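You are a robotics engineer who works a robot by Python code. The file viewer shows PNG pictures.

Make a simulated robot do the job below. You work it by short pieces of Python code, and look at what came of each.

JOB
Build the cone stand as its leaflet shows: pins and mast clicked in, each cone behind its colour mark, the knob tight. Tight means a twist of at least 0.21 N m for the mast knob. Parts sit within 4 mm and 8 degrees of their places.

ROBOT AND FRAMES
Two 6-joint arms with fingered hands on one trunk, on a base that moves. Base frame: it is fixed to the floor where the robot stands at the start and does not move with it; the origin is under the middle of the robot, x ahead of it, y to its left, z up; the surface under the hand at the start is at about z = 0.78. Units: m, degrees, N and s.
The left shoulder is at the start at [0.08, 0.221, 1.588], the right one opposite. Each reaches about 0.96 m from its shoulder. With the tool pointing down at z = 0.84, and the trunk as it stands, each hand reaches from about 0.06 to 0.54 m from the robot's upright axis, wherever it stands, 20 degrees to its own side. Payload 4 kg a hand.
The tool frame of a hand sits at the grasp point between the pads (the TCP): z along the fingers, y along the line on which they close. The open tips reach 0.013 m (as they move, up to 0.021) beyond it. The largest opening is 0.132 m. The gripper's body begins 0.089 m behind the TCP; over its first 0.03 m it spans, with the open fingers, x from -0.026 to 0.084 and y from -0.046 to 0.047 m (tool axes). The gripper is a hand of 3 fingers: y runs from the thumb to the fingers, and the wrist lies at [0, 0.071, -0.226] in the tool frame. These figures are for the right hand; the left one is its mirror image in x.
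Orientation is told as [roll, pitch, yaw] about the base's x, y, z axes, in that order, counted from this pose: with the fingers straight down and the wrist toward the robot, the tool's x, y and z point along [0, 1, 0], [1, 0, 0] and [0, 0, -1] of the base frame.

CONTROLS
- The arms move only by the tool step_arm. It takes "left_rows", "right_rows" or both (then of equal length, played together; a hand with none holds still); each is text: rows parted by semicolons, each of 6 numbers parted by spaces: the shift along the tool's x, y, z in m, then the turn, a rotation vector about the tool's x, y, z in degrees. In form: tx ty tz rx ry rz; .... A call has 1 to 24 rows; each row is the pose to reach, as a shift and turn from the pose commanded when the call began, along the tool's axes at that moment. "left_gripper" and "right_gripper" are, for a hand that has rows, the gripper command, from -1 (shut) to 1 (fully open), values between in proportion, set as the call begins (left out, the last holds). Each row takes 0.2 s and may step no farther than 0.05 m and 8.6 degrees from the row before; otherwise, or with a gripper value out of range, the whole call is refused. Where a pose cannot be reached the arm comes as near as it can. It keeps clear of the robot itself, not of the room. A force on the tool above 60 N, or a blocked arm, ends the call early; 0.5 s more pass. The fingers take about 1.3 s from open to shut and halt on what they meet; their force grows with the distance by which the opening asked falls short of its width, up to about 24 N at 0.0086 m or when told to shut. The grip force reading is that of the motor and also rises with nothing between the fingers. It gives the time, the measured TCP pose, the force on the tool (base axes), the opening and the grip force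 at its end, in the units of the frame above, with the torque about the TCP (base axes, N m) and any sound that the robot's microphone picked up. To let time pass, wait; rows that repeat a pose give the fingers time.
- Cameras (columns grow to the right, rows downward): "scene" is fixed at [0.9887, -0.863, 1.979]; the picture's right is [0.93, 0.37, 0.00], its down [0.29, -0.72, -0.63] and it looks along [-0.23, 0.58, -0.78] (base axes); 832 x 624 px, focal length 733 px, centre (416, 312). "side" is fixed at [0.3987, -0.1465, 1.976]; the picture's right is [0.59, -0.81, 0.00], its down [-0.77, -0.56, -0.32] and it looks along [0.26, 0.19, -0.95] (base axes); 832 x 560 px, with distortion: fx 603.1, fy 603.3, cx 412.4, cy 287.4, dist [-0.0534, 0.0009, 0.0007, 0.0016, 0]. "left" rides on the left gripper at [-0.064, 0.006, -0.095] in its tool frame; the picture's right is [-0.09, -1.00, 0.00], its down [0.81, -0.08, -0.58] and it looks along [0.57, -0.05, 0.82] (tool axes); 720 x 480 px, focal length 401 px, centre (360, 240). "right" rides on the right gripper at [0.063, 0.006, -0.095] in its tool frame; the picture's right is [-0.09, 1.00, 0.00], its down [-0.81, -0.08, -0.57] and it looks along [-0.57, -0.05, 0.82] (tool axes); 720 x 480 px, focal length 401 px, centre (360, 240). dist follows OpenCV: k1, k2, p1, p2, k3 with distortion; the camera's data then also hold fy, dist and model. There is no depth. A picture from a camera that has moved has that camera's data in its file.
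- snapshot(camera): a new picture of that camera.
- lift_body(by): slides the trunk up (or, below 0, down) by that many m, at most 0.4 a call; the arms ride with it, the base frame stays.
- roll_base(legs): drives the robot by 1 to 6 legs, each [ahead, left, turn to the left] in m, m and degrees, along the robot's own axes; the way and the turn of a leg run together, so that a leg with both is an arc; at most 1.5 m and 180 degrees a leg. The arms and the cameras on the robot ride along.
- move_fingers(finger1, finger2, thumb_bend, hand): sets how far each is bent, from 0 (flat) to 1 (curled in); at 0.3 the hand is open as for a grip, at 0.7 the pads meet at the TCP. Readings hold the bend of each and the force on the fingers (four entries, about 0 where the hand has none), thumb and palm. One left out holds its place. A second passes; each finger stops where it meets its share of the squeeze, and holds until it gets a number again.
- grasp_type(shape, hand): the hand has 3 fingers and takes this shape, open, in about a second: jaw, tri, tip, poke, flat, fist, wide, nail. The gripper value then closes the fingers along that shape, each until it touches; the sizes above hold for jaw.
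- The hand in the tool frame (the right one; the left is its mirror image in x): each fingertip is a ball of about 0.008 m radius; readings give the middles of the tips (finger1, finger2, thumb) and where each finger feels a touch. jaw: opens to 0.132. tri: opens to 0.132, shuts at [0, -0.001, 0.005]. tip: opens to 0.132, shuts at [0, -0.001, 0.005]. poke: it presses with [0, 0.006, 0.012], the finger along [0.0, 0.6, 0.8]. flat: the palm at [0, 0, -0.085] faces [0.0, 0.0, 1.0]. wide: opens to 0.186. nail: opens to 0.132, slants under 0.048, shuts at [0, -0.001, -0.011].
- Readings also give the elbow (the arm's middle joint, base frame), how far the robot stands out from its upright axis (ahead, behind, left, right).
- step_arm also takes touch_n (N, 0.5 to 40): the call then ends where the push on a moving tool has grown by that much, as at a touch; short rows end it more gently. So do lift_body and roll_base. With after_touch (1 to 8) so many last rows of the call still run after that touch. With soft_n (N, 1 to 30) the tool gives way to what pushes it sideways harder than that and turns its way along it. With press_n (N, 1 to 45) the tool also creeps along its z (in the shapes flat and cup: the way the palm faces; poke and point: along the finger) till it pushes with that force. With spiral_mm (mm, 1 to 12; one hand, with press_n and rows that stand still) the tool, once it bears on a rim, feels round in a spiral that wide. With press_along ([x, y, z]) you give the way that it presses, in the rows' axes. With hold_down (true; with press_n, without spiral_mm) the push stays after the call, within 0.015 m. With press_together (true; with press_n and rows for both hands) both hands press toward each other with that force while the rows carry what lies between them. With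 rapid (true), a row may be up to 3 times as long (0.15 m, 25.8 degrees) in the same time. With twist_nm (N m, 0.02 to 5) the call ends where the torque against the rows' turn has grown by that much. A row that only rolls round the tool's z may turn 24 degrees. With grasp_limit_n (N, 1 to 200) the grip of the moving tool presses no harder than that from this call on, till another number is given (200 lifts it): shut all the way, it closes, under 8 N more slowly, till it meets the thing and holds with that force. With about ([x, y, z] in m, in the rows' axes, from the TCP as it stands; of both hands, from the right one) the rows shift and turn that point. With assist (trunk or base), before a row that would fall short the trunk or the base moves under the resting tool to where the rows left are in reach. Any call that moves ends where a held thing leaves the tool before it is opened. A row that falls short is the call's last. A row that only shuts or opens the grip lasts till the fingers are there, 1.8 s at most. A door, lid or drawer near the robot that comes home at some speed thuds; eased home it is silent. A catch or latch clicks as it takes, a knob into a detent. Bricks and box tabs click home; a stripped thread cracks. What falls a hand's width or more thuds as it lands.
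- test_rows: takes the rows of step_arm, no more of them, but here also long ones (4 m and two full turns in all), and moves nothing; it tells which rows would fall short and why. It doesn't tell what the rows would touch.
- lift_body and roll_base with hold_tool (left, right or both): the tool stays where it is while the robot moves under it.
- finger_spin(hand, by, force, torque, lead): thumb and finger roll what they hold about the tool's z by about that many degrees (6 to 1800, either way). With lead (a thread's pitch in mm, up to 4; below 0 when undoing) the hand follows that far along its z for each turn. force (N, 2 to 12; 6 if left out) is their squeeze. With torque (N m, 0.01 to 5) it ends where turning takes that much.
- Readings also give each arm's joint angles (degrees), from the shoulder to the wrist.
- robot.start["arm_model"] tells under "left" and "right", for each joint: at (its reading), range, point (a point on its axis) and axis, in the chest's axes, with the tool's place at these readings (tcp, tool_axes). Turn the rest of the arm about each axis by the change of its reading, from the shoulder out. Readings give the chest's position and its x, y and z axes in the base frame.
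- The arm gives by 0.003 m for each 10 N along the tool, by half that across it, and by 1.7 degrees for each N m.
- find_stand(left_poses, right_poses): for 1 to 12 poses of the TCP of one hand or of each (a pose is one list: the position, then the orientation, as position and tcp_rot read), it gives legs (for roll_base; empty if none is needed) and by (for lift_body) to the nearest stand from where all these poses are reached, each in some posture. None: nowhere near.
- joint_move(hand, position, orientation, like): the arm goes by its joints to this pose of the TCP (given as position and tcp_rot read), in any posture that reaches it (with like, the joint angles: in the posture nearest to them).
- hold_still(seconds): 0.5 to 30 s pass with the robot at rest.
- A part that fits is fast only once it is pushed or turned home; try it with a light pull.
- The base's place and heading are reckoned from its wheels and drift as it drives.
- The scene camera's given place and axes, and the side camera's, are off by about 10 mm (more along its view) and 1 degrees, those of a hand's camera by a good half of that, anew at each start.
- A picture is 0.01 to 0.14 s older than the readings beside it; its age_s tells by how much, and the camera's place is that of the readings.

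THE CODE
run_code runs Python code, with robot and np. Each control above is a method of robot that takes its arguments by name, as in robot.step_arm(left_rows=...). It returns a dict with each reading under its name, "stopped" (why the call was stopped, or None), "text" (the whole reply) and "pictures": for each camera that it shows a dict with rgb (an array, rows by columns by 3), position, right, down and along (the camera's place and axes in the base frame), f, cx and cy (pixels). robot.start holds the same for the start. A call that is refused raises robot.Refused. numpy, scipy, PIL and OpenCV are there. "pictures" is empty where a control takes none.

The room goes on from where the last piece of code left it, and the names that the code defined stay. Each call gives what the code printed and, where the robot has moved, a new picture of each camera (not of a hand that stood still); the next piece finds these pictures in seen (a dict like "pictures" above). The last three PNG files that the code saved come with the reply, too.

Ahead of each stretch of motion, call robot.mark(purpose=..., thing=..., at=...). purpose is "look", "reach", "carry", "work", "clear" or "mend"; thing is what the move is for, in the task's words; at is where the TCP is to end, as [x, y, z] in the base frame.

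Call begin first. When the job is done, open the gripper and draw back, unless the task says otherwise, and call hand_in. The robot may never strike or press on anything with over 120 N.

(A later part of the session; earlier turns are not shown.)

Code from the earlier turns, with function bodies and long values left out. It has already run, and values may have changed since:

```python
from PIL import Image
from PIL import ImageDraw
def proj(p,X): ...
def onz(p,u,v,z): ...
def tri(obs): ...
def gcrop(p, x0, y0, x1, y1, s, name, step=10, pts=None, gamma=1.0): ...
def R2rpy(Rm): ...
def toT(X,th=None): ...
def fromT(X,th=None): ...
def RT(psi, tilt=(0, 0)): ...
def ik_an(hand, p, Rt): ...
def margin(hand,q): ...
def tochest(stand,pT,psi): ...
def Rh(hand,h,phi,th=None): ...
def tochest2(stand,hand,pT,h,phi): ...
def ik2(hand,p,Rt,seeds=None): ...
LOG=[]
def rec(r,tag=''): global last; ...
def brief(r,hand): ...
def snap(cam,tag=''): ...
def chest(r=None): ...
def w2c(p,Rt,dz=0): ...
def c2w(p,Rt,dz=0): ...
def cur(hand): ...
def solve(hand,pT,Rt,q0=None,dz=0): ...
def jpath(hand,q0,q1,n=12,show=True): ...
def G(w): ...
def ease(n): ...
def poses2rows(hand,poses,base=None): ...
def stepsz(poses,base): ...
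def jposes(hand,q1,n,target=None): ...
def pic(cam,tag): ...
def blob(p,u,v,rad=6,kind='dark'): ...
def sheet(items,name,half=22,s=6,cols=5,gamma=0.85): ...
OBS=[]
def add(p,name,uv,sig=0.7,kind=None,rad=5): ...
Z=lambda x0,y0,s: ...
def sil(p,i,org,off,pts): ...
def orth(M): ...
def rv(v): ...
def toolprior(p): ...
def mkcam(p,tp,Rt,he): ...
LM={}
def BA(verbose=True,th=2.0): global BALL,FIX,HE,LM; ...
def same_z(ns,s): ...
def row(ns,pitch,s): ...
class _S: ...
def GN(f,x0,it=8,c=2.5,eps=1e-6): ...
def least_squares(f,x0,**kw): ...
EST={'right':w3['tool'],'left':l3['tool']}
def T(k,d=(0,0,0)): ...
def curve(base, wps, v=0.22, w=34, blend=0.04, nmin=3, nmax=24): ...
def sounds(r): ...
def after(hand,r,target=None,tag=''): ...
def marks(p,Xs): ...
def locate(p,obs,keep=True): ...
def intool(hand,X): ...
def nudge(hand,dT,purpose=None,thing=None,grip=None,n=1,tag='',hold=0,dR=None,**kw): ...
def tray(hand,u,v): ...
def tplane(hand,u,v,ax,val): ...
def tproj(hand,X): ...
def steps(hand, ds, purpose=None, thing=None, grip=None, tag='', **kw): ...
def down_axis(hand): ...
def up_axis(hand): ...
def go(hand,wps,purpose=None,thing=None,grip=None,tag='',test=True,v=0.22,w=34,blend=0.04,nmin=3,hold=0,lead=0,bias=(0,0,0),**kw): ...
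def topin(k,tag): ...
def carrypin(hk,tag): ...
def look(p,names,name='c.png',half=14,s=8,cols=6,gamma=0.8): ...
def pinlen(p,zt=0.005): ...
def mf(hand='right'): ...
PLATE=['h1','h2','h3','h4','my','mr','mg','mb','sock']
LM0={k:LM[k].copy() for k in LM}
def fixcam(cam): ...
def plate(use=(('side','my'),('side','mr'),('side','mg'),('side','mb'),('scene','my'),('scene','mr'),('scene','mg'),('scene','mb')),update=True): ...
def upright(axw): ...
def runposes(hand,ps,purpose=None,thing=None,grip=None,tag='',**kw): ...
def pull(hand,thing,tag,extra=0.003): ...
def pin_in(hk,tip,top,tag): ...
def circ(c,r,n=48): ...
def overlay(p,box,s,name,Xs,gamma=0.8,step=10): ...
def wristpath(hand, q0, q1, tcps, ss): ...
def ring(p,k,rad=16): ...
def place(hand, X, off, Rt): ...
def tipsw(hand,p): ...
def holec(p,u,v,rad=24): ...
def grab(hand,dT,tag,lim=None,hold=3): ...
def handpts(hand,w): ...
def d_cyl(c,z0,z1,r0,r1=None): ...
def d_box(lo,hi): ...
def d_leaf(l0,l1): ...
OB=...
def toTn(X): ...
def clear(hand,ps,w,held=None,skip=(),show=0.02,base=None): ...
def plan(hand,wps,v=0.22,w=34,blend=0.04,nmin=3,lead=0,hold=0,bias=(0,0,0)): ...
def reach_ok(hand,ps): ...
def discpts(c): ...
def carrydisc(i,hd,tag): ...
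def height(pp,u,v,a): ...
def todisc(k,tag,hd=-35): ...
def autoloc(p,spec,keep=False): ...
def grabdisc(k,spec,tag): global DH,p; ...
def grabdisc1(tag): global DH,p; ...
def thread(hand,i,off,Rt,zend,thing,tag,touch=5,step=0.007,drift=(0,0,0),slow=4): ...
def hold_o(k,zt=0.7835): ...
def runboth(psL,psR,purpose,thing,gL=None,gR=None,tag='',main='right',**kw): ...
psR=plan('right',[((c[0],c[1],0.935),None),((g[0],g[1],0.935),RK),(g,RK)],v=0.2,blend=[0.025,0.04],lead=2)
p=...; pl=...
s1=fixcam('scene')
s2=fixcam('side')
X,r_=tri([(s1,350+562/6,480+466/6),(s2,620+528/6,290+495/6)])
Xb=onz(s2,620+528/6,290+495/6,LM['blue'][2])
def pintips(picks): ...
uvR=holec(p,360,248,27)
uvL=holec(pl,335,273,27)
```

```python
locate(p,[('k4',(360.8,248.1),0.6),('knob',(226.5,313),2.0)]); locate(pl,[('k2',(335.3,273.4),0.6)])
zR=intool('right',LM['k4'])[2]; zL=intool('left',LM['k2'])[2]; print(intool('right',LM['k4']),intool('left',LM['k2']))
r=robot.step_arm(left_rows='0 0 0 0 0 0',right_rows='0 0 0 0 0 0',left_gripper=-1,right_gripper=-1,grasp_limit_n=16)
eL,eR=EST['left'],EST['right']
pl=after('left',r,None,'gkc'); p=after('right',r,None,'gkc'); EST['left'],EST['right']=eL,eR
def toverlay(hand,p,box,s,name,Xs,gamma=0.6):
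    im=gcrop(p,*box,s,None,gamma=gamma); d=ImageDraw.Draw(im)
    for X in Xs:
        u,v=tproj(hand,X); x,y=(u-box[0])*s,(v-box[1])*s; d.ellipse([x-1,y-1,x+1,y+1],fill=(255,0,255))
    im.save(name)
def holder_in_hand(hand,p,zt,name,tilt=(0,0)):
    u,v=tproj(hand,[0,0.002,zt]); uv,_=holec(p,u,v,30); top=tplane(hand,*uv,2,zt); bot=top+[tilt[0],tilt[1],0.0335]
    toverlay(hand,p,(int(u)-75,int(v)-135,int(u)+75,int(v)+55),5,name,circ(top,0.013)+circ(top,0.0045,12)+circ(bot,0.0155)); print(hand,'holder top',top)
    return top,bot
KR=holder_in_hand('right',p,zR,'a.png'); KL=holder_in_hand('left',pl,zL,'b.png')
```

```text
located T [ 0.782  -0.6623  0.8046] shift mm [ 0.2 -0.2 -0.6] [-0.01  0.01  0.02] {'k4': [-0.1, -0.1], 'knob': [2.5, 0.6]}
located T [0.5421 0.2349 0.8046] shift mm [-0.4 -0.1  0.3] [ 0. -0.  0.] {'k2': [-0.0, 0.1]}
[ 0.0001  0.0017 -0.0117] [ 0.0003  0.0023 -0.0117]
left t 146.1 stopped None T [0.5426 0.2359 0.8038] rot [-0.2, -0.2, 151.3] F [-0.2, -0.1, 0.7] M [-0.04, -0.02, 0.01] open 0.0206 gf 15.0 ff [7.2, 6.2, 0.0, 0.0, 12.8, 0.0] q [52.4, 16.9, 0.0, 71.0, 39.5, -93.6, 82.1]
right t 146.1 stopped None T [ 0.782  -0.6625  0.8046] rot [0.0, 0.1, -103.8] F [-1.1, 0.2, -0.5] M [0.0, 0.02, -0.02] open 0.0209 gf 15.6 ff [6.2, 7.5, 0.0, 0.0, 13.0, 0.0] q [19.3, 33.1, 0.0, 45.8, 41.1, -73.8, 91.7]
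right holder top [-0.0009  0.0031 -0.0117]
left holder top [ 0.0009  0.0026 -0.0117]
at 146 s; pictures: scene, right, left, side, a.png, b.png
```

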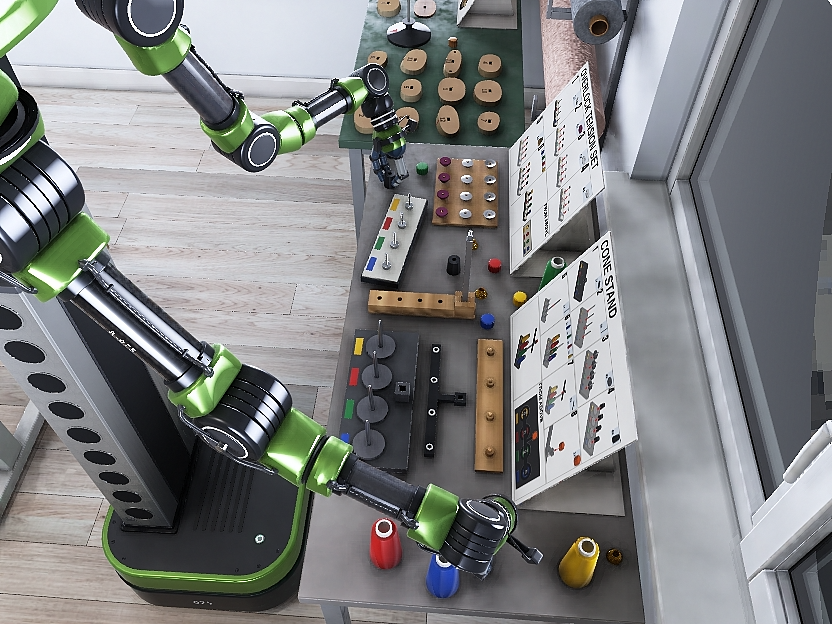

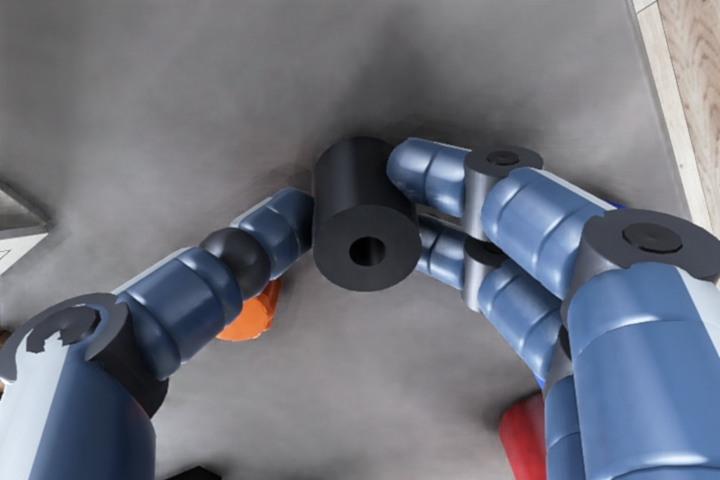

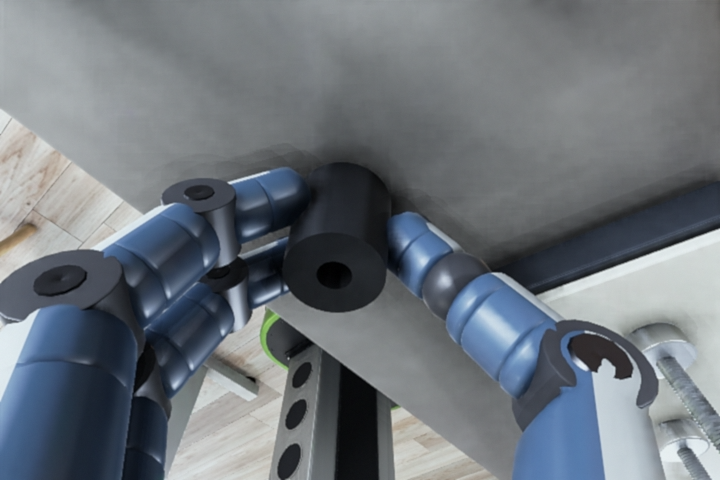

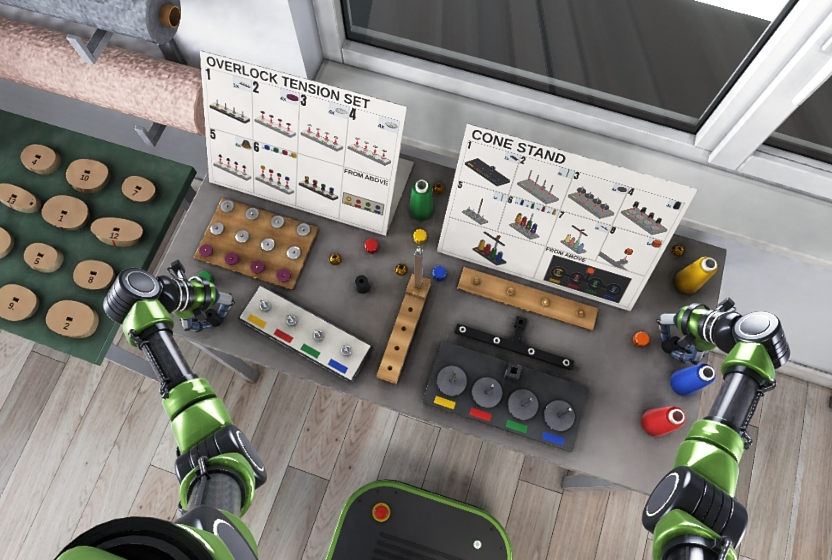

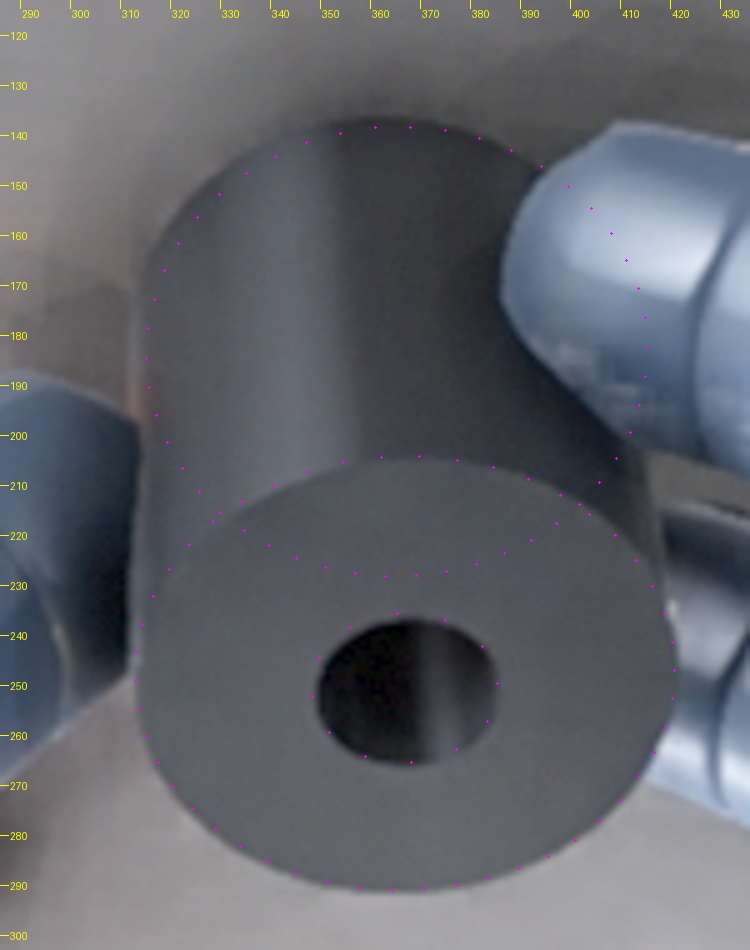

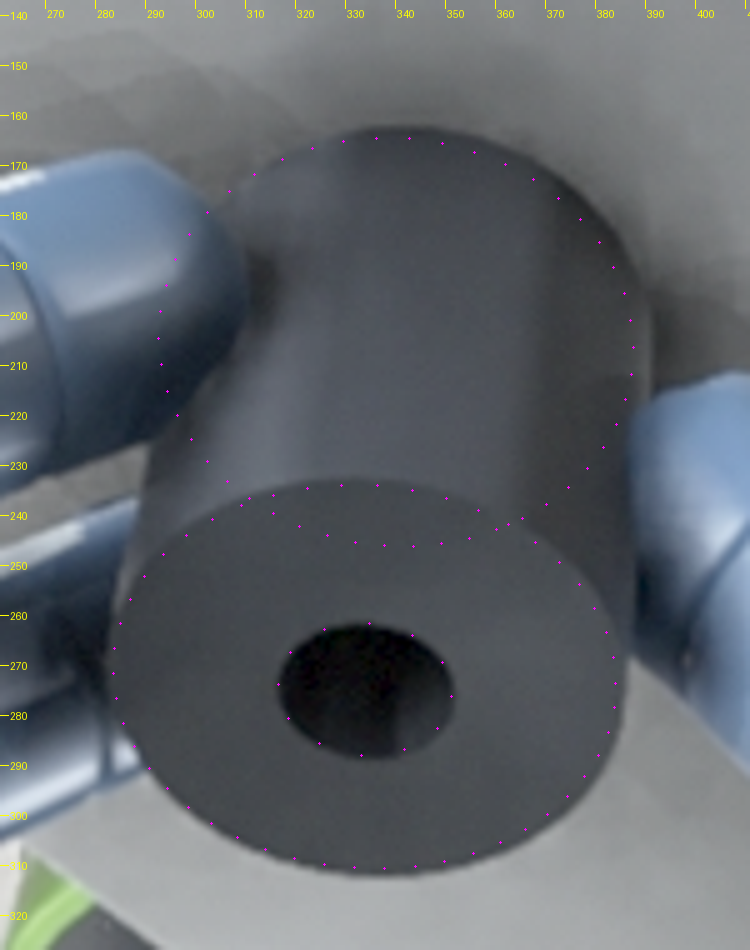

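```python
def holdpts(K): return np.array([[*(K[0]+(K[1]-K[0])*t),0.013+0.003*t] for t in(0.35,0.55)]+[[*(K[1]+[0.012*np.cos(t),0.012*np.sin(t),-0.004]),0.004] for t in np.linspace(0,6.28,10)])
OB.pop('k4'); OB.pop('k2')
Rt=Rh('right',-30,0); c=toT(EST['right'][0]); g=place('right',LM['q4']+[0,0,0.006],KR[1],Rt)
ps=plan('right',[((c[0]+0.004,c[1]+0.004,0.975),None),((g[0],g[1],0.96),Rt),(g,Rt)],v=0.17,blend=[0.035,0.02])
m=clear('right',ps,0.021,holdpts(KR),show=0.03)
if m>0 and reach_ok('right',ps):
    p=runposes('right',ps,'carry','holder',tag='ok4')
    KR=holder_in_hand('right',p,zR,'a.png')
    look(p,['q3','q2','h4','h3','mb','mg','sock','e3'],'b.png')
```

```text
clearance mm (row): {'table': (np.float64(2.5), np.float64(0.2)), 'knob': (np.float64(21.0), np.float64(0.2)), 'pin4': (np.float64(6.1), np.float64(19.0)), 'blue': (np.float64(7.0), np.float64(0.2))}
   reading-target mm [ 1.1 -0.8 -0.3] deg [ 0.1  -0.01 -0.17]
right t 150.5 stopped None T [ 0.575  -0.4788  0.9156] rot [0.0, 0.1, -103.8] F [0.4, -0.5, -0.3] M [0.02, 0.02, 0.02] open 0.0216 gf 15.8 ff [6.5, 8.4, 0.1, 0.1, 14.1, 0.0] q [-0.1, -6.2, 0.0, 117.7, 33.5, -88.3, 127.3]
right holder top [-0.0012  0.0026 -0.0117]
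at 150 s; pictures: scene, right, side, a.png, b.png
```

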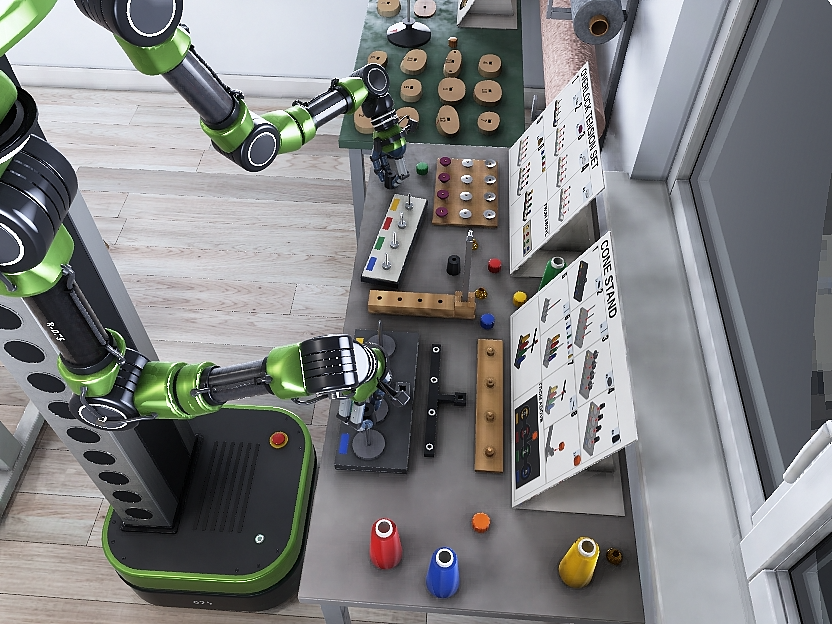

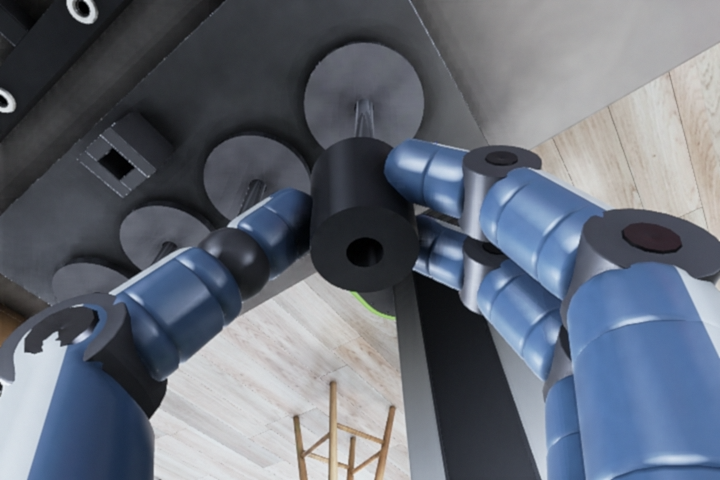

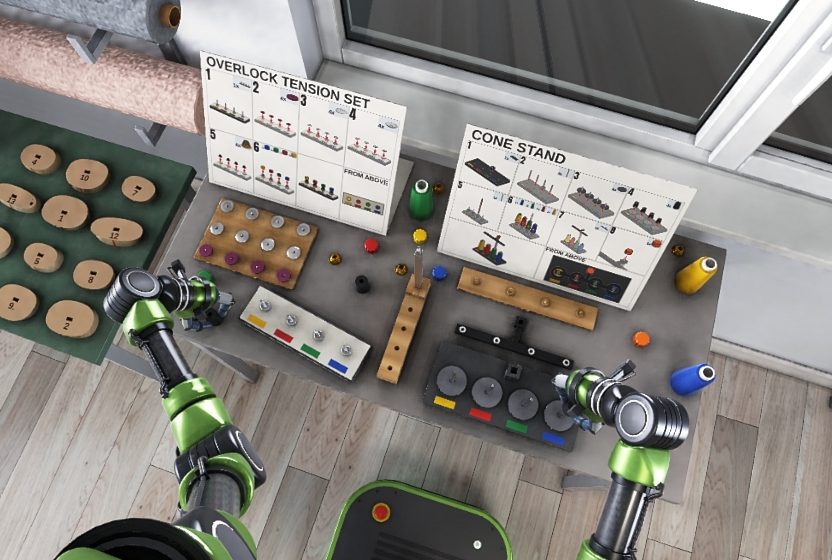

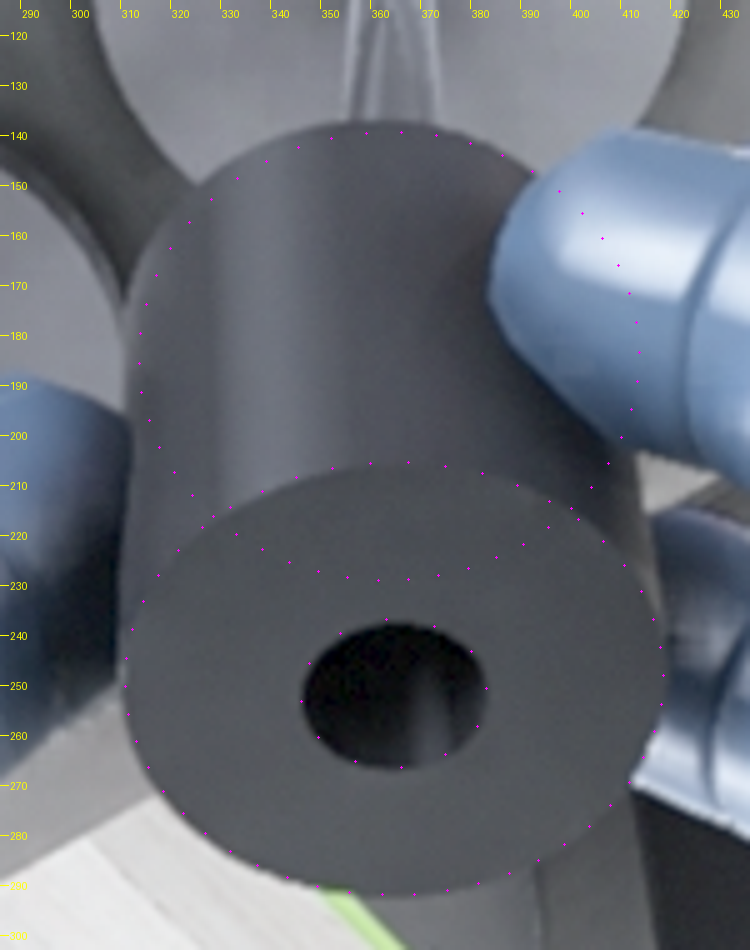

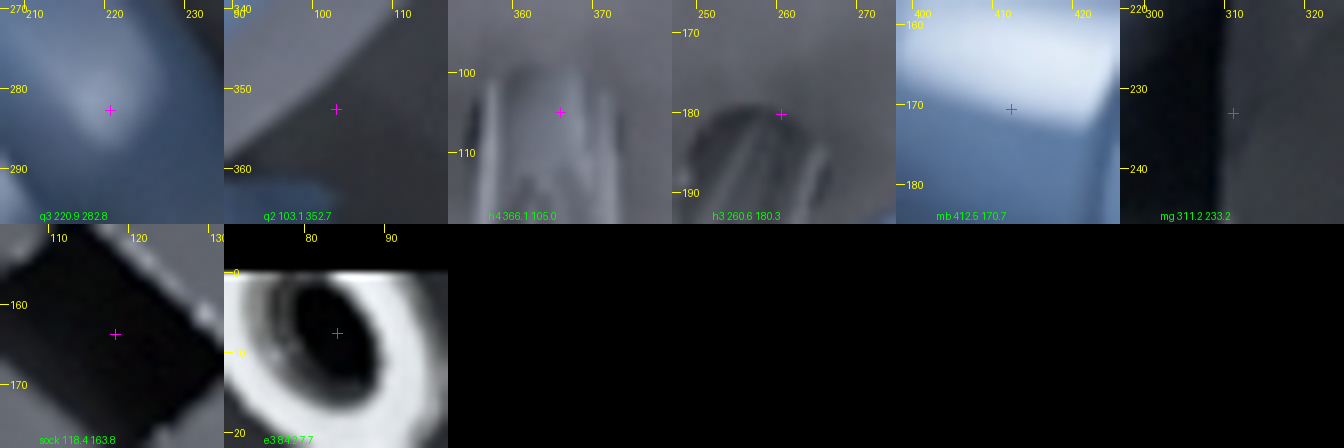

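```python
import inspect
for k in LM: print(k,np.round(T(k),4))
```

```text
blue [ 0.7145 -0.7051  0.8926]
bluek [ 0.7787 -0.1735  0.7992]
d1 [ 0.7864 -0.2511  0.8034]
d2 [ 0.7865 -0.3249  0.8034]
d3 [ 0.7866 -0.399   0.8034]
d4 [ 0.7866 -0.4731  0.8034]
e1 [ 0.6786 -0.254   0.7933]
e2 [ 0.6786 -0.326   0.7933]
e3 [ 0.6786 -0.398   0.7933]
e4 [ 0.6786 -0.47    0.7933]
green [ 0.9126 -0.0889  0.8923]
greenk [0.6138 0.2905 0.7993]
h1 [ 0.5694 -0.2641  0.8026]
h2 [ 0.5695 -0.3361  0.8026]
h3 [ 0.5696 -0.4081  0.8026]
h4 [ 0.5697 -0.48    0.8026]
hub [ 0.7309 -0.3621  0.7946]
k1 [0.5332 0.35   0.8163]
k2 [0.5402 0.2362 0.8163]
k3 [ 0.7039 -0.0291  0.8162]
k4 [ 0.7813 -0.6638  0.8163]
knob [ 0.7737 -0.6044  0.7983]
lf2_br [ 0.8281 -0.0373  0.7835]
lf_bl [ 0.8264 -0.1521  0.7857]
lf_br [ 0.8275 -0.5723  0.786 ]
lf_tl [ 0.9785 -0.1532  1.0463]
lf_tr [ 0.9808 -0.5714  1.0431]
mast [ 0.731  -0.1419  1.0187]
mb [ 0.5255 -0.4805  0.8026]
mb_fr [ 0.7504 -0.1619  0.8203]
mg [ 0.5255 -0.4084  0.8026]
mr [ 0.5255 -0.3363  0.8026]
my [ 0.5255 -0.2642  0.8026]
p1 [ 0.5548 -0.142   0.8863]
p1b [ 0.5545 -0.142   0.8079]
p2 [ 0.5966 -0.142   0.8862]
p2b [ 0.5966 -0.142   0.808 ]
p3 [ 0.6389 -0.1419  0.8863]
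p3b [ 0.6387 -0.142   0.808 ]
p4 [ 0.6808 -0.1422  0.8862]
p4b [ 0.6808 -0.142   0.808 ]
red [ 0.6195 -0.6662  0.8925]
redk [ 0.7923 -0.0181  0.799 ]
rk_l [ 0.5327 -0.1221  0.8079]
rk_r [ 0.5325 -0.1624  0.8079]
sock [ 0.6216 -0.372   0.8283]
tb [ 0.5262 -0.0431  0.8029]
tg [0.5377 0.0198 0.8029]
tr [0.5491 0.0826 0.8028]
ty [0.5605 0.1457 0.8028]
yelk [ 0.8463 -0.1088  0.7994]
yellow [ 0.9292 -0.6737  0.8926]
q1 [ 0.5713 -0.2634  0.8882]
q2 [ 0.5692 -0.3356  0.8882]
q3 [ 0.5678 -0.4092  0.8882]
q4 [ 0.5714 -0.4799  0.8882]
at 150 s; pictures: none, as the robot has not moved
```

```python
p=pic('right','ok4')
uvs=blob(p,*blob(p,116,163,26),26); print(uvs)
locate(p,[('sock',uvs,0.7),('e3',(82,7.5),1.2)],keep=False)
print('pred h4',proj(p['cal'],LM['h4']),'q4',proj(p['cal'],LM['q4']))
Rt=Rh('right',-30,0)
print('bottom of holder - pin tip mm',(toT(EST['right'][0]+EST['right'][1]@KR[1])-T('q4'))*1000)
overlay(p,(0,0,720,480),1.5,'a.png',[LM[k] for k in('sock','h4','q4','q3','h3','e3','mb','mg')]+circ(LM['h4']+[0,0,0.006],0.03),step=50)
sc=fixcam('scene'); Image.fromarray(sc['rgb']).save('b.png')
```

```text
(116.72265641946346, 163.78181032440207)
located T [ 0.5742 -0.4785  0.9156] shift mm [-0.8 -0.1 -0.2] [-0.02  0.03  0.02] {'sock': [0.1, 0.1], 'e3': [0.4, 0.0]}
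pred h4 [364.8966 105.048 ] q4 [363.7496 180.6172]
bottom of holder - pin tip mm [ 0.3824 -0.237   5.5498]
at 150 s; pictures: a.png, b.png
```

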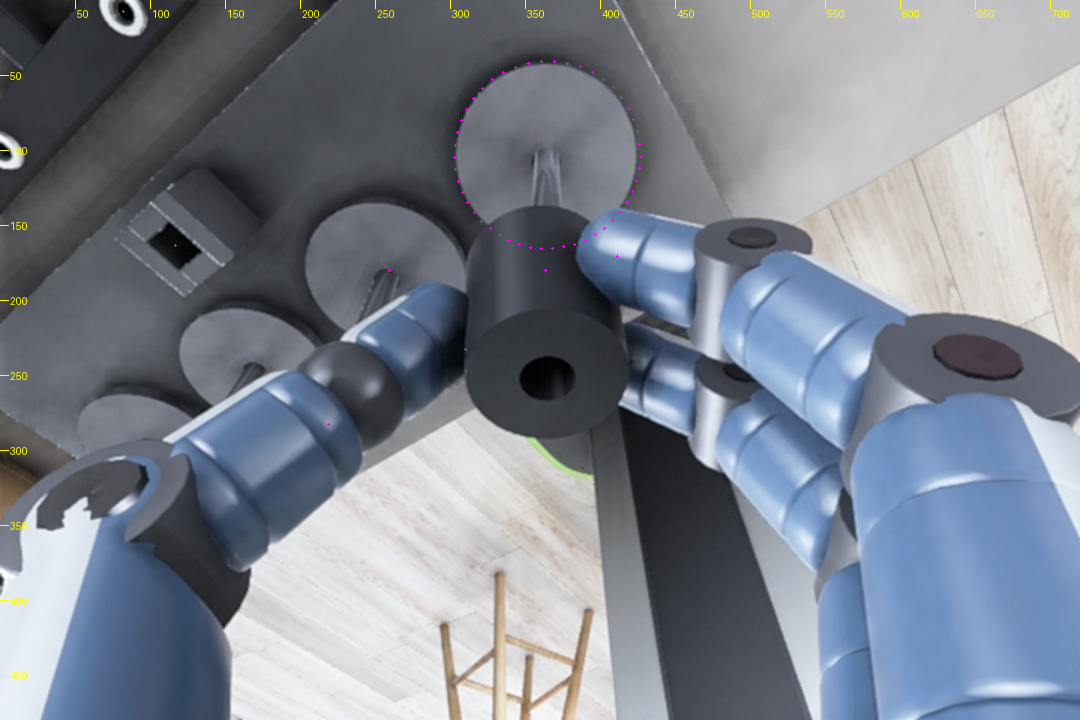

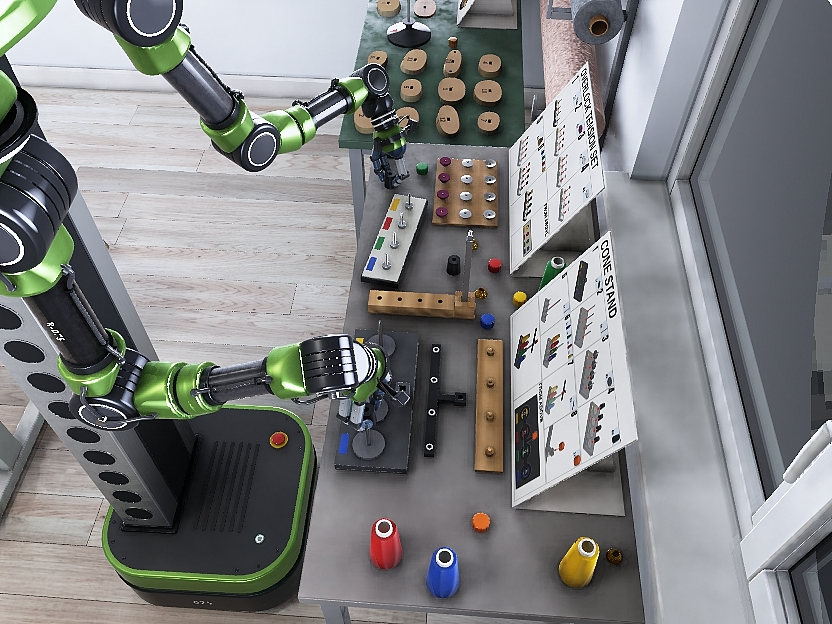

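```python
p=thread('right','4',KR[1]+[0.0003,-0.0003,0],Rh('right',-30,0),0.8300,'holder','tk4')
```

```text
first shift mm [-0.8069  0.1667 -1.    ] 15
clearance mm (row): {'disc4': (np.float64(8.4), np.float64(15.0))}
   reading-target mm [0.5 0.1 1.5] deg [ 0.04 -0.05 -0.13]
right t 154.7 stopped None T [ 0.5715 -0.4779  0.8308] rot [0.0, 0.1, -103.8] F [0.3, -0.6, 2.5] M [-0.02, 0.03, -0.01] open 0.0213 gf 15.7 ff [6.6, 9.6, 0.1, 0.0, 14.5, 0.0] q [-0.2, -8.3, 0.0, 105.6, 34.5, -76.4, 119.3]
at 155 s; pictures: scene, right, side
```

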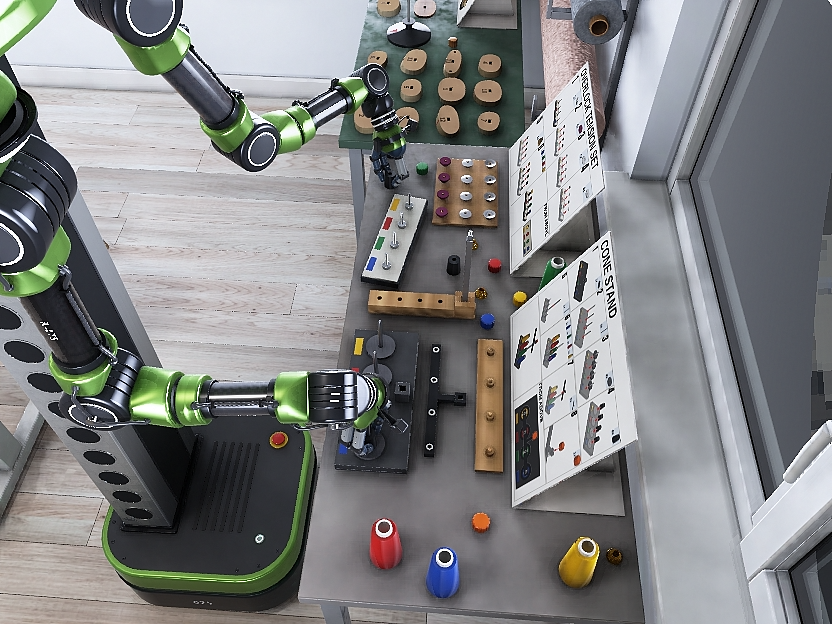

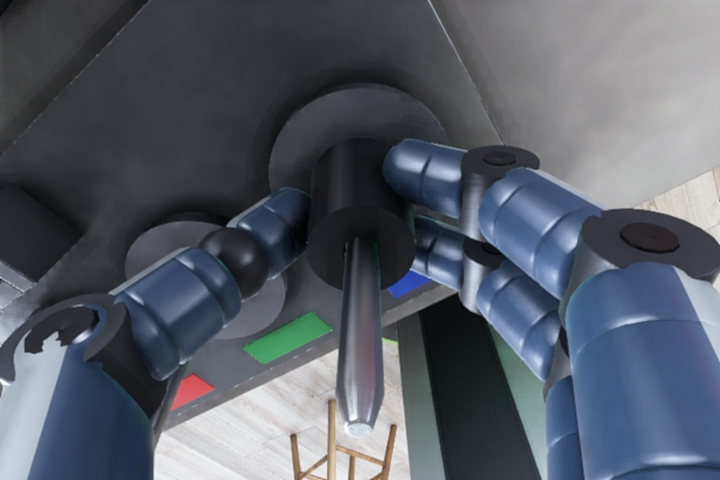

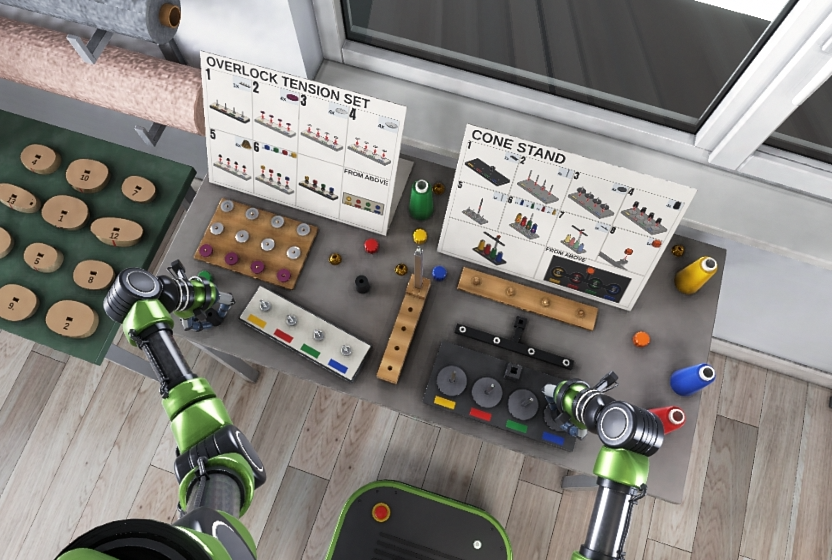

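```python
print(last['left_joint angles'],last['right_joint angles'])
for h in(30,0,-30):
    for i in '321':
        X=T('q'+i,(0,0,0.03)); print(h,i,solve('left',X,Rh('left',h,0)))
for phi in(30,45,60):
    for k,X in(('red',T('red',(0,0,-0.022))),('blue',T('blue',(0,0,-0.022))),('yel',T('yellow',(0,0,-0.022))),('h1',T('h1',(0,0,0.19))),('h2',T('h2',(0,0,0.095))),('h4',T('h4',(0,0,0.19)))):
        print(phi,k,solve('right',X,Rh('right',0,phi)))
print(robot.start['arm_model']['right'])
```

```text
[52.2, 17.1, 0.0, 70.8, 39.5, -93.4, 82.2] [-0.2, -8.3, 0.0, 105.6, 34.5, -76.4, 119.3]
30 3 (array([-36.7611,   6.3431,   0.    , 104.064 ,  15.9998, -73.6752, 156.394 ]), np.float64(8.557295045686297e-15))
30 2 (array([-27.4912,   0.8812,   0.    , 110.5322,  21.3499, -77.4054, 148.2565]), np.float64(2.269170572465898e-10))
30 1 (array([-16.7582,  -2.7213,   0.    , 114.4788,  26.9554, -81.8108, 139.1447]), np.float64(1.53517641304673e-13))
0 3 (array([-33.0405,   9.8996,   0.    ,  99.5341,  33.1347, -86.2305, 126.8153]), np.float64(1.0219870976057846e-10))
0 2 (array([-24.05  ,   5.0416,   0.    , 105.6453,  36.3156, -92.0745, 120.5894]), np.float64(1.3389830220749415e-13))
0 1 (array([-13.9611,   2.0291,   0.    , 109.2075,  39.2859, -98.2895, 113.4568]), np.float64(3.8238106574784987e-10))
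-30 3 (array([ -31.7381,   15.1489,    0.    ,   92.4275,   41.3073, -102.9577,  102.1161]), np.float64(4.5488380508111726e-09))
-30 2 (array([ -23.3825,   10.4008,    0.    ,   98.8659,   42.5599, -109.5147,   97.1509]), np.float64(1.1904956720030165e-07))
-30 1 (array([ -14.2549,    6.9366,    0.    ,  103.0562,   43.0059, -115.    ,   90.8637]), np.float64(0.0038100616714762375))
30 red (array([ 33.0214,  -3.9764,   0.    , 102.6401,  48.8251, -96.7172,  53.8366]), np.float64(1.4261759384035878e-10))
30 blue (array([ 30.8386,  11.6882,   0.    ,  84.1016,  48.4868, -93.1931,  53.1071]), np.float64(3.7946107117627504e-10))
30 yel (array([ 18.3998,  54.2952,   0.    ,  12.1144,  53.5662, -62.7464,  37.4213]), np.float64(0.013010319389685224))
30 h1 (array([-39.3066,  -3.6717,   0.    , 123.3005,  14.7071, -73.3665, 121.0275]), np.float64(2.4133203346239635e-14))
30 h2 (array([-28.3524, -13.9333,   0.    , 116.5296,  25.3005, -60.8251, 104.2875]), np.float64(1.161556664571849e-09))
30 h4 (array([  1.5662, -15.9328,   0.    , 134.5474,  40.2905, -89.3378,  88.8023]), np.float64(5.276067906252078e-10))
45 red (array([ 37.5089,  -9.7945,   0.    , 102.377 ,  57.0053, -88.4162,  36.9376]), np.float64(9.835493387458617e-14))
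45 blue (array([ 34.0358,   5.6063,   0.    ,  85.8815,  56.8242, -84.9107,  37.917 ]), np.float64(1.6725177715156267e-14))
45 yel (array([ 20.1591,  45.9929,   0.    ,  21.5411,  63.7529, -61.029 ,  23.4928]), np.float64(2.257620328437823e-11))
45 h1 (array([-45.1796, -10.9185,   0.    , 123.983 ,   3.8012, -56.0411, 118.666 ]), np.float64(3.803482782822541e-10))
45 h2 (array([-33.6405, -20.4066,   0.    , 115.6356,  19.8318, -40.7635,  99.113 ]), np.float64(1.971865679167969e-11))
45 h4 (array([  1.6929, -25.9725,   0.    , 135.3116,  43.3249, -71.1484,  72.4143]), np.float64(1.7268510228645324e-10))
60 red (array([ 41.7514, -13.0596,   0.    ,  97.4377,  67.8571, -83.1269,  17.1977]), np.float64(1.0145688239802077e-09))
60 blue (array([ 36.9313,   2.014 ,   0.    ,  82.278 ,  68.0562, -78.6484,  18.9397]), np.float64(1.826413996414774e-10))
60 yel (array([ 21.3567,  41.4708,   0.    ,  21.3863,  79.0982, -58.0491,   1.6156]), np.float64(5.321312997515746e-10))
60 h1 (array([-50.6467, -16.277 ,   0.    , 120.564 , -11.418 , -37.6079, 122.4331]), np.float64(5.297738727539383e-10))
60 h2 (array([-38.9624, -24.1138,   0.    , 110.3701,  11.7141, -19.2765,  97.7638]), np.float64(1.1667016323492299e-09))
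60 h4 (array([  1.835 , -33.3924,   0.    , 131.5611,  54.0491, -53.6962,  50.2283]), np.float64(2.624495192048479e-10))
{'at': [8.17, 41.57, 0.0, 35.05, -5.82, -115.84, -8.85], 'range': [[-107.0, 107.0], [-66.0, 124.0], [0.0, 0.0], [2.0, 147.0], [-164.0, 164.0], [-115.0, 115.0], [-172.0, 172.0]], 'point': [[0.0747, -0.2221, 0.1038], [0.075, -0.2221, 0.0002], [0.1492, -0.2326, -0.0837], [0.3502, -0.2613, -0.2543], [0.4471, -0.2751, -0.3163], [0.6712, -0.3072, -0.3694], [0.6268, -0.3072, -0.4234]], 'axis': [[0.0031, 0.0008, -1.0], [-0.1421, -0.9899, -0.0012], [0.0, 0.0, 0.0], [-0.1421, -0.9899, -0.0012], [0.9637, -0.1381, -0.2284], [-0.1184, -0.9882, 0.0975], [-0.6354, -0.0001, -0.7722]], 'slides': [False, False, False, False, False, False, False], 'tcp': [0.6027, -0.3072, -0.5957], 'tool_axes': [[-0.0004, 1.0, 0.0003], [1.0, 0.0004, 0.0096], [0.0096, 0.0003, -1.0]]}
at 155 s; pictures: none, as the robot has not moved
```

```python
OB['hold4']=d_cyl(T('h4'),0.8086,0.8421,0.0155,0.013)
R0=EST['right'][1]; c=toT(EST['right'][0])
Rc=Rh('right',0,50)
psR=plan('right',[(fromT([c[0],c[1],0.935]),R0),(fromT([0.545,-0.58,0.965]),Rh('right',-15,25)),(fromT([0.5505,-0.6662,0.926]),Rc)],v=0.15,w=34,blend=0.03,lead=2)
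print(len(psR)); clear('right',psR,0.044,show=0.04); reach_ok('right',psR)
RL0=EST['left'][1]; cl=toT(EST['left'][0]); RL=Rh('left',30,0)
g=place('left',LM['q3']+[0,0,0.007],KL[1],RL); print(g,cl,KL)
psL=plan('left',[(fromT([cl[0],cl[1],0.93]),RL0),(fromT([0.535,-0.30,0.955]),RL),(fromT([g[0],g[1],0.955]),RL),(fromT(g),RL)],v=0.17,w=34,blend=0.04)
print(len(psL)); clear('left',psL,0.025,held=holdpts(KL),show=0.05); reach_ok('left',psL)
for a in psL: print(np.round(toT(a[0]),3))
```

```text
24
clearance mm (row): {'table': (np.float64(34.4), np.float64(0.2)), 'plate': (np.float64(15.6), np.float64(0.2)), 'sock': (np.float64(24.2), np.float64(5.0)), 'pin3': (np.float64(14.8), np.float64(6.5)), 'pin4': (np.float64(-6.0), np.float64(4.2)), 'disc3': (np.float64(18.1), np.float64(2.2)), 'disc4': (np.float64(9.3), np.float64(0.2)), 'hold4': (np.float64(-11.0), np.float64(3.5))}
right hand would fall short: row 13, 14, 15, 16, 17, 18, 19, 20, 21, 22, 23, 24 (row 13: joint 6 at its end (1 is at the shoulder); short by 0.003 m and 4.0 degrees; another posture of the arm reaches the last pose; with assist the robot looks for a place from which the rows are in reach)
right fingertips at the last pose, as now bent (base frame): [[0.807, -0.276, 0.931], [0.804, -0.26, 0.913], [0.84, -0.265, 0.923]]
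[ 0.5656 -0.4108  0.917 ] [0.5421 0.2349 0.8046] (array([ 0.0009,  0.0026, -0.0117]), array([0.0009, 0.0026, 0.0218]))
24
clearance mm (row): {'table': (np.float64(2.2), np.float64(0.2)), 'mast': (np.float64(44.3), np.float64(21.2)), 'tension': (np.float64(30.2), np.float64(0.2)), 'k1': (np.float64(38.3), np.float64(3.0)), 'studty': (np.float64(42.5), np.float64(0.2))}
left hand would fall short: row 7, 8, 9, 10, 11, 12, 13, 14, 15, 16, 17, 18, 19, 20, 21, 22, 23, 24 (row 7: joint 5 at its end (1 is at the shoulder); short by 0.01 m and 2.0 degrees; the last pose is in reach with the trunk moved by 0.15 m; with assist the robot looks for a place from which the rows are in reach)
left fingertips at the last pose, as now bent (base frame): [[0.718, -0.041, 0.912], [0.705, -0.021, 0.912], [0.682, -0.05, 0.914]]
[0.534 0.248 0.816]
[0.524 0.265 0.831]
[0.512 0.284 0.847]
[0.499 0.306 0.867]
[0.484 0.33  0.888]
[0.467 0.357 0.912]
[0.465 0.34  0.932]
[0.475 0.302 0.934]
[0.486 0.262 0.936]
[0.498 0.221 0.938]
[0.51  0.179 0.94 ]
[0.522 0.136 0.942]
[0.533 0.094 0.944]
[0.545 0.051 0.946]
[0.557 0.01  0.948]
[ 0.568 -0.03   0.95 ]
[ 0.578 -0.068  0.952]
[ 0.588 -0.103  0.953]
[ 0.6   -0.136  0.955]
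[ 0.616 -0.167  0.955]
[ 0.633 -0.195  0.955]
[ 0.648 -0.218  0.952]
[ 0.657 -0.233  0.936]
[ 0.658 -0.235  0.917]
at 155 s; pictures: scene, side
```

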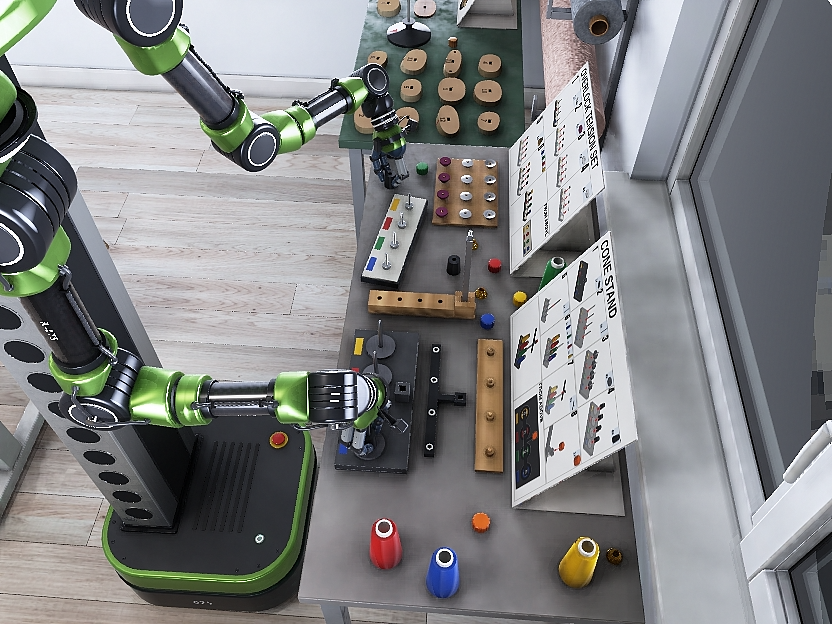

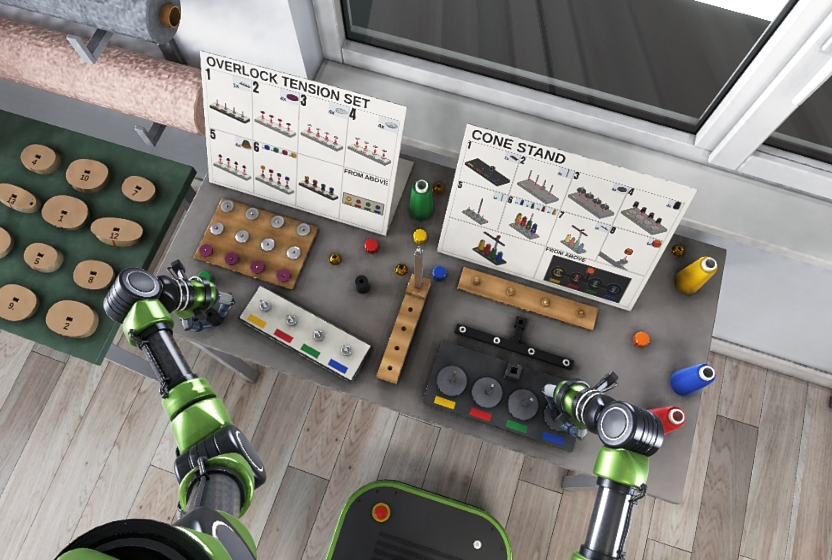

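```python
psR=plan('right',[([c[0],c[1],0.935],R0),([0.545,-0.58,0.965],Rh('right',-15,25)),([0.5505,-0.6662,0.926],Rc)],v=0.15,w=34,blend=0.03,lead=2)
print(len(psR)); clear('right',psR,0.044,show=0.04); reach_ok('right',psR)
for a in psR: print(np.round(toT(a[0]),3))
psL=plan('left',[([cl[0],cl[1],0.93],RL0),([0.535,-0.30,0.955],RL),([g[0],g[1],0.955],RL),(g,RL)],v=0.17,w=34,blend=0.04)
print(len(psL)); clear('left',psL,0.025,held=holdpts(KL),show=0.05); reach_ok('left',psL)
for a in psL: print(np.round(toT(a[0]),3))
```

```text
24
clearance mm (row): {'table': (np.float64(34.4), np.float64(0.2)), 'plate': (np.float64(15.6), np.float64(0.2)), 'pin3': (np.float64(21.6), np.float64(0.2)), 'pin4': (np.float64(17.0), np.float64(0.2)), 'red': (np.float64(31.7), np.float64(24.0)), 'disc3': (np.float64(18.2), np.float64(0.2)), 'disc4': (np.float64(9.3), np.float64(0.2)), 'hold4': (np.float64(7.3), np.float64(0.2))}
right hand would fall short: row 14, 15, 16, 17, 18, 19, 20, 21, 22, 23, 24 (row 14: joint 6 at its end (1 is at the shoulder); short by 0.005 m and 6.0 degrees; another posture of the arm reaches the last pose; with assist the robot looks for a place from which the rows are in reach)
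right fingertips at the last pose, as now bent (base frame): [[0.7, -0.497, 0.931], [0.698, -0.481, 0.913], [0.734, -0.486, 0.923]]
[ 0.572 -0.478  0.831]
[ 0.572 -0.478  0.831]
[ 0.572 -0.478  0.846]
[ 0.572 -0.478  0.864]
[ 0.572 -0.478  0.885]
[ 0.572 -0.479  0.91 ]
[ 0.57  -0.486  0.931]
[ 0.568 -0.492  0.936]
[ 0.567 -0.499  0.94 ]
[ 0.564 -0.507  0.943]
[ 0.562 -0.516  0.946]
[ 0.56  -0.525  0.949]
[ 0.557 -0.534  0.951]
[ 0.555 -0.543  0.954]
[ 0.553 -0.552  0.957]
[ 0.55  -0.56   0.959]
[ 0.549 -0.569  0.96 ]
[ 0.548 -0.577  0.96 ]
[ 0.546 -0.595  0.957]
[ 0.547 -0.614  0.95 ]
[ 0.548 -0.63   0.942]
[ 0.549 -0.644  0.936]
[ 0.55  -0.656  0.93 ]
[ 0.55  -0.666  0.926]
24
clearance mm (row): {'table': (np.float64(3.8), np.float64(0.2)), 'tension': (np.float64(28.1), np.float64(0.2)), 'pin1': (np.float64(45.5), np.float64(17.5)), 'pin2': (np.float64(45.0), np.float64(20.0)), 'pin3': (np.float64(7.1), np.float64(24.0)), 'studty': (np.float64(39.1), np.float64(0.2))}
left hand would fall short: row 7, 8, 9, 10, 11, 12, 13, 14, 15, 16, 17, 18, 19, 20, 21, 22, 23, 24 (row 7: joint 5 at its end (1 is at the shoulder); short by 0.022 m and 5.0 degrees; the last pose is in reach with the trunk moved by 0.1 m; with assist the robot looks for a place from which the rows are in reach)
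left fingertips at the last pose, as now bent (base frame): [[0.678, -0.235, 0.912], [0.665, -0.216, 0.912], [0.642, -0.244, 0.915]]
[0.542 0.235 0.823]
[0.542 0.235 0.844]
[0.542 0.235 0.87 ]
[0.542 0.234 0.9  ]
[0.542 0.218 0.926]
[0.541 0.187 0.932]
[0.541 0.152 0.934]
[0.54  0.116 0.936]
[0.54  0.077 0.937]
[0.539 0.037 0.939]
[ 0.539 -0.004  0.941]
[ 0.538 -0.045  0.943]
[ 0.538 -0.086  0.945]
[ 0.537 -0.127  0.947]
[ 0.537 -0.167  0.949]
[ 0.536 -0.205  0.951]
[ 0.536 -0.242  0.952]
[ 0.536 -0.277  0.954]
[ 0.539 -0.31   0.955]
[ 0.547 -0.342  0.955]
[ 0.554 -0.37   0.955]
[ 0.561 -0.395  0.951]
[ 0.565 -0.408  0.935]
[ 0.566 -0.411  0.917]
at 155 s; pictures: scene, side
```

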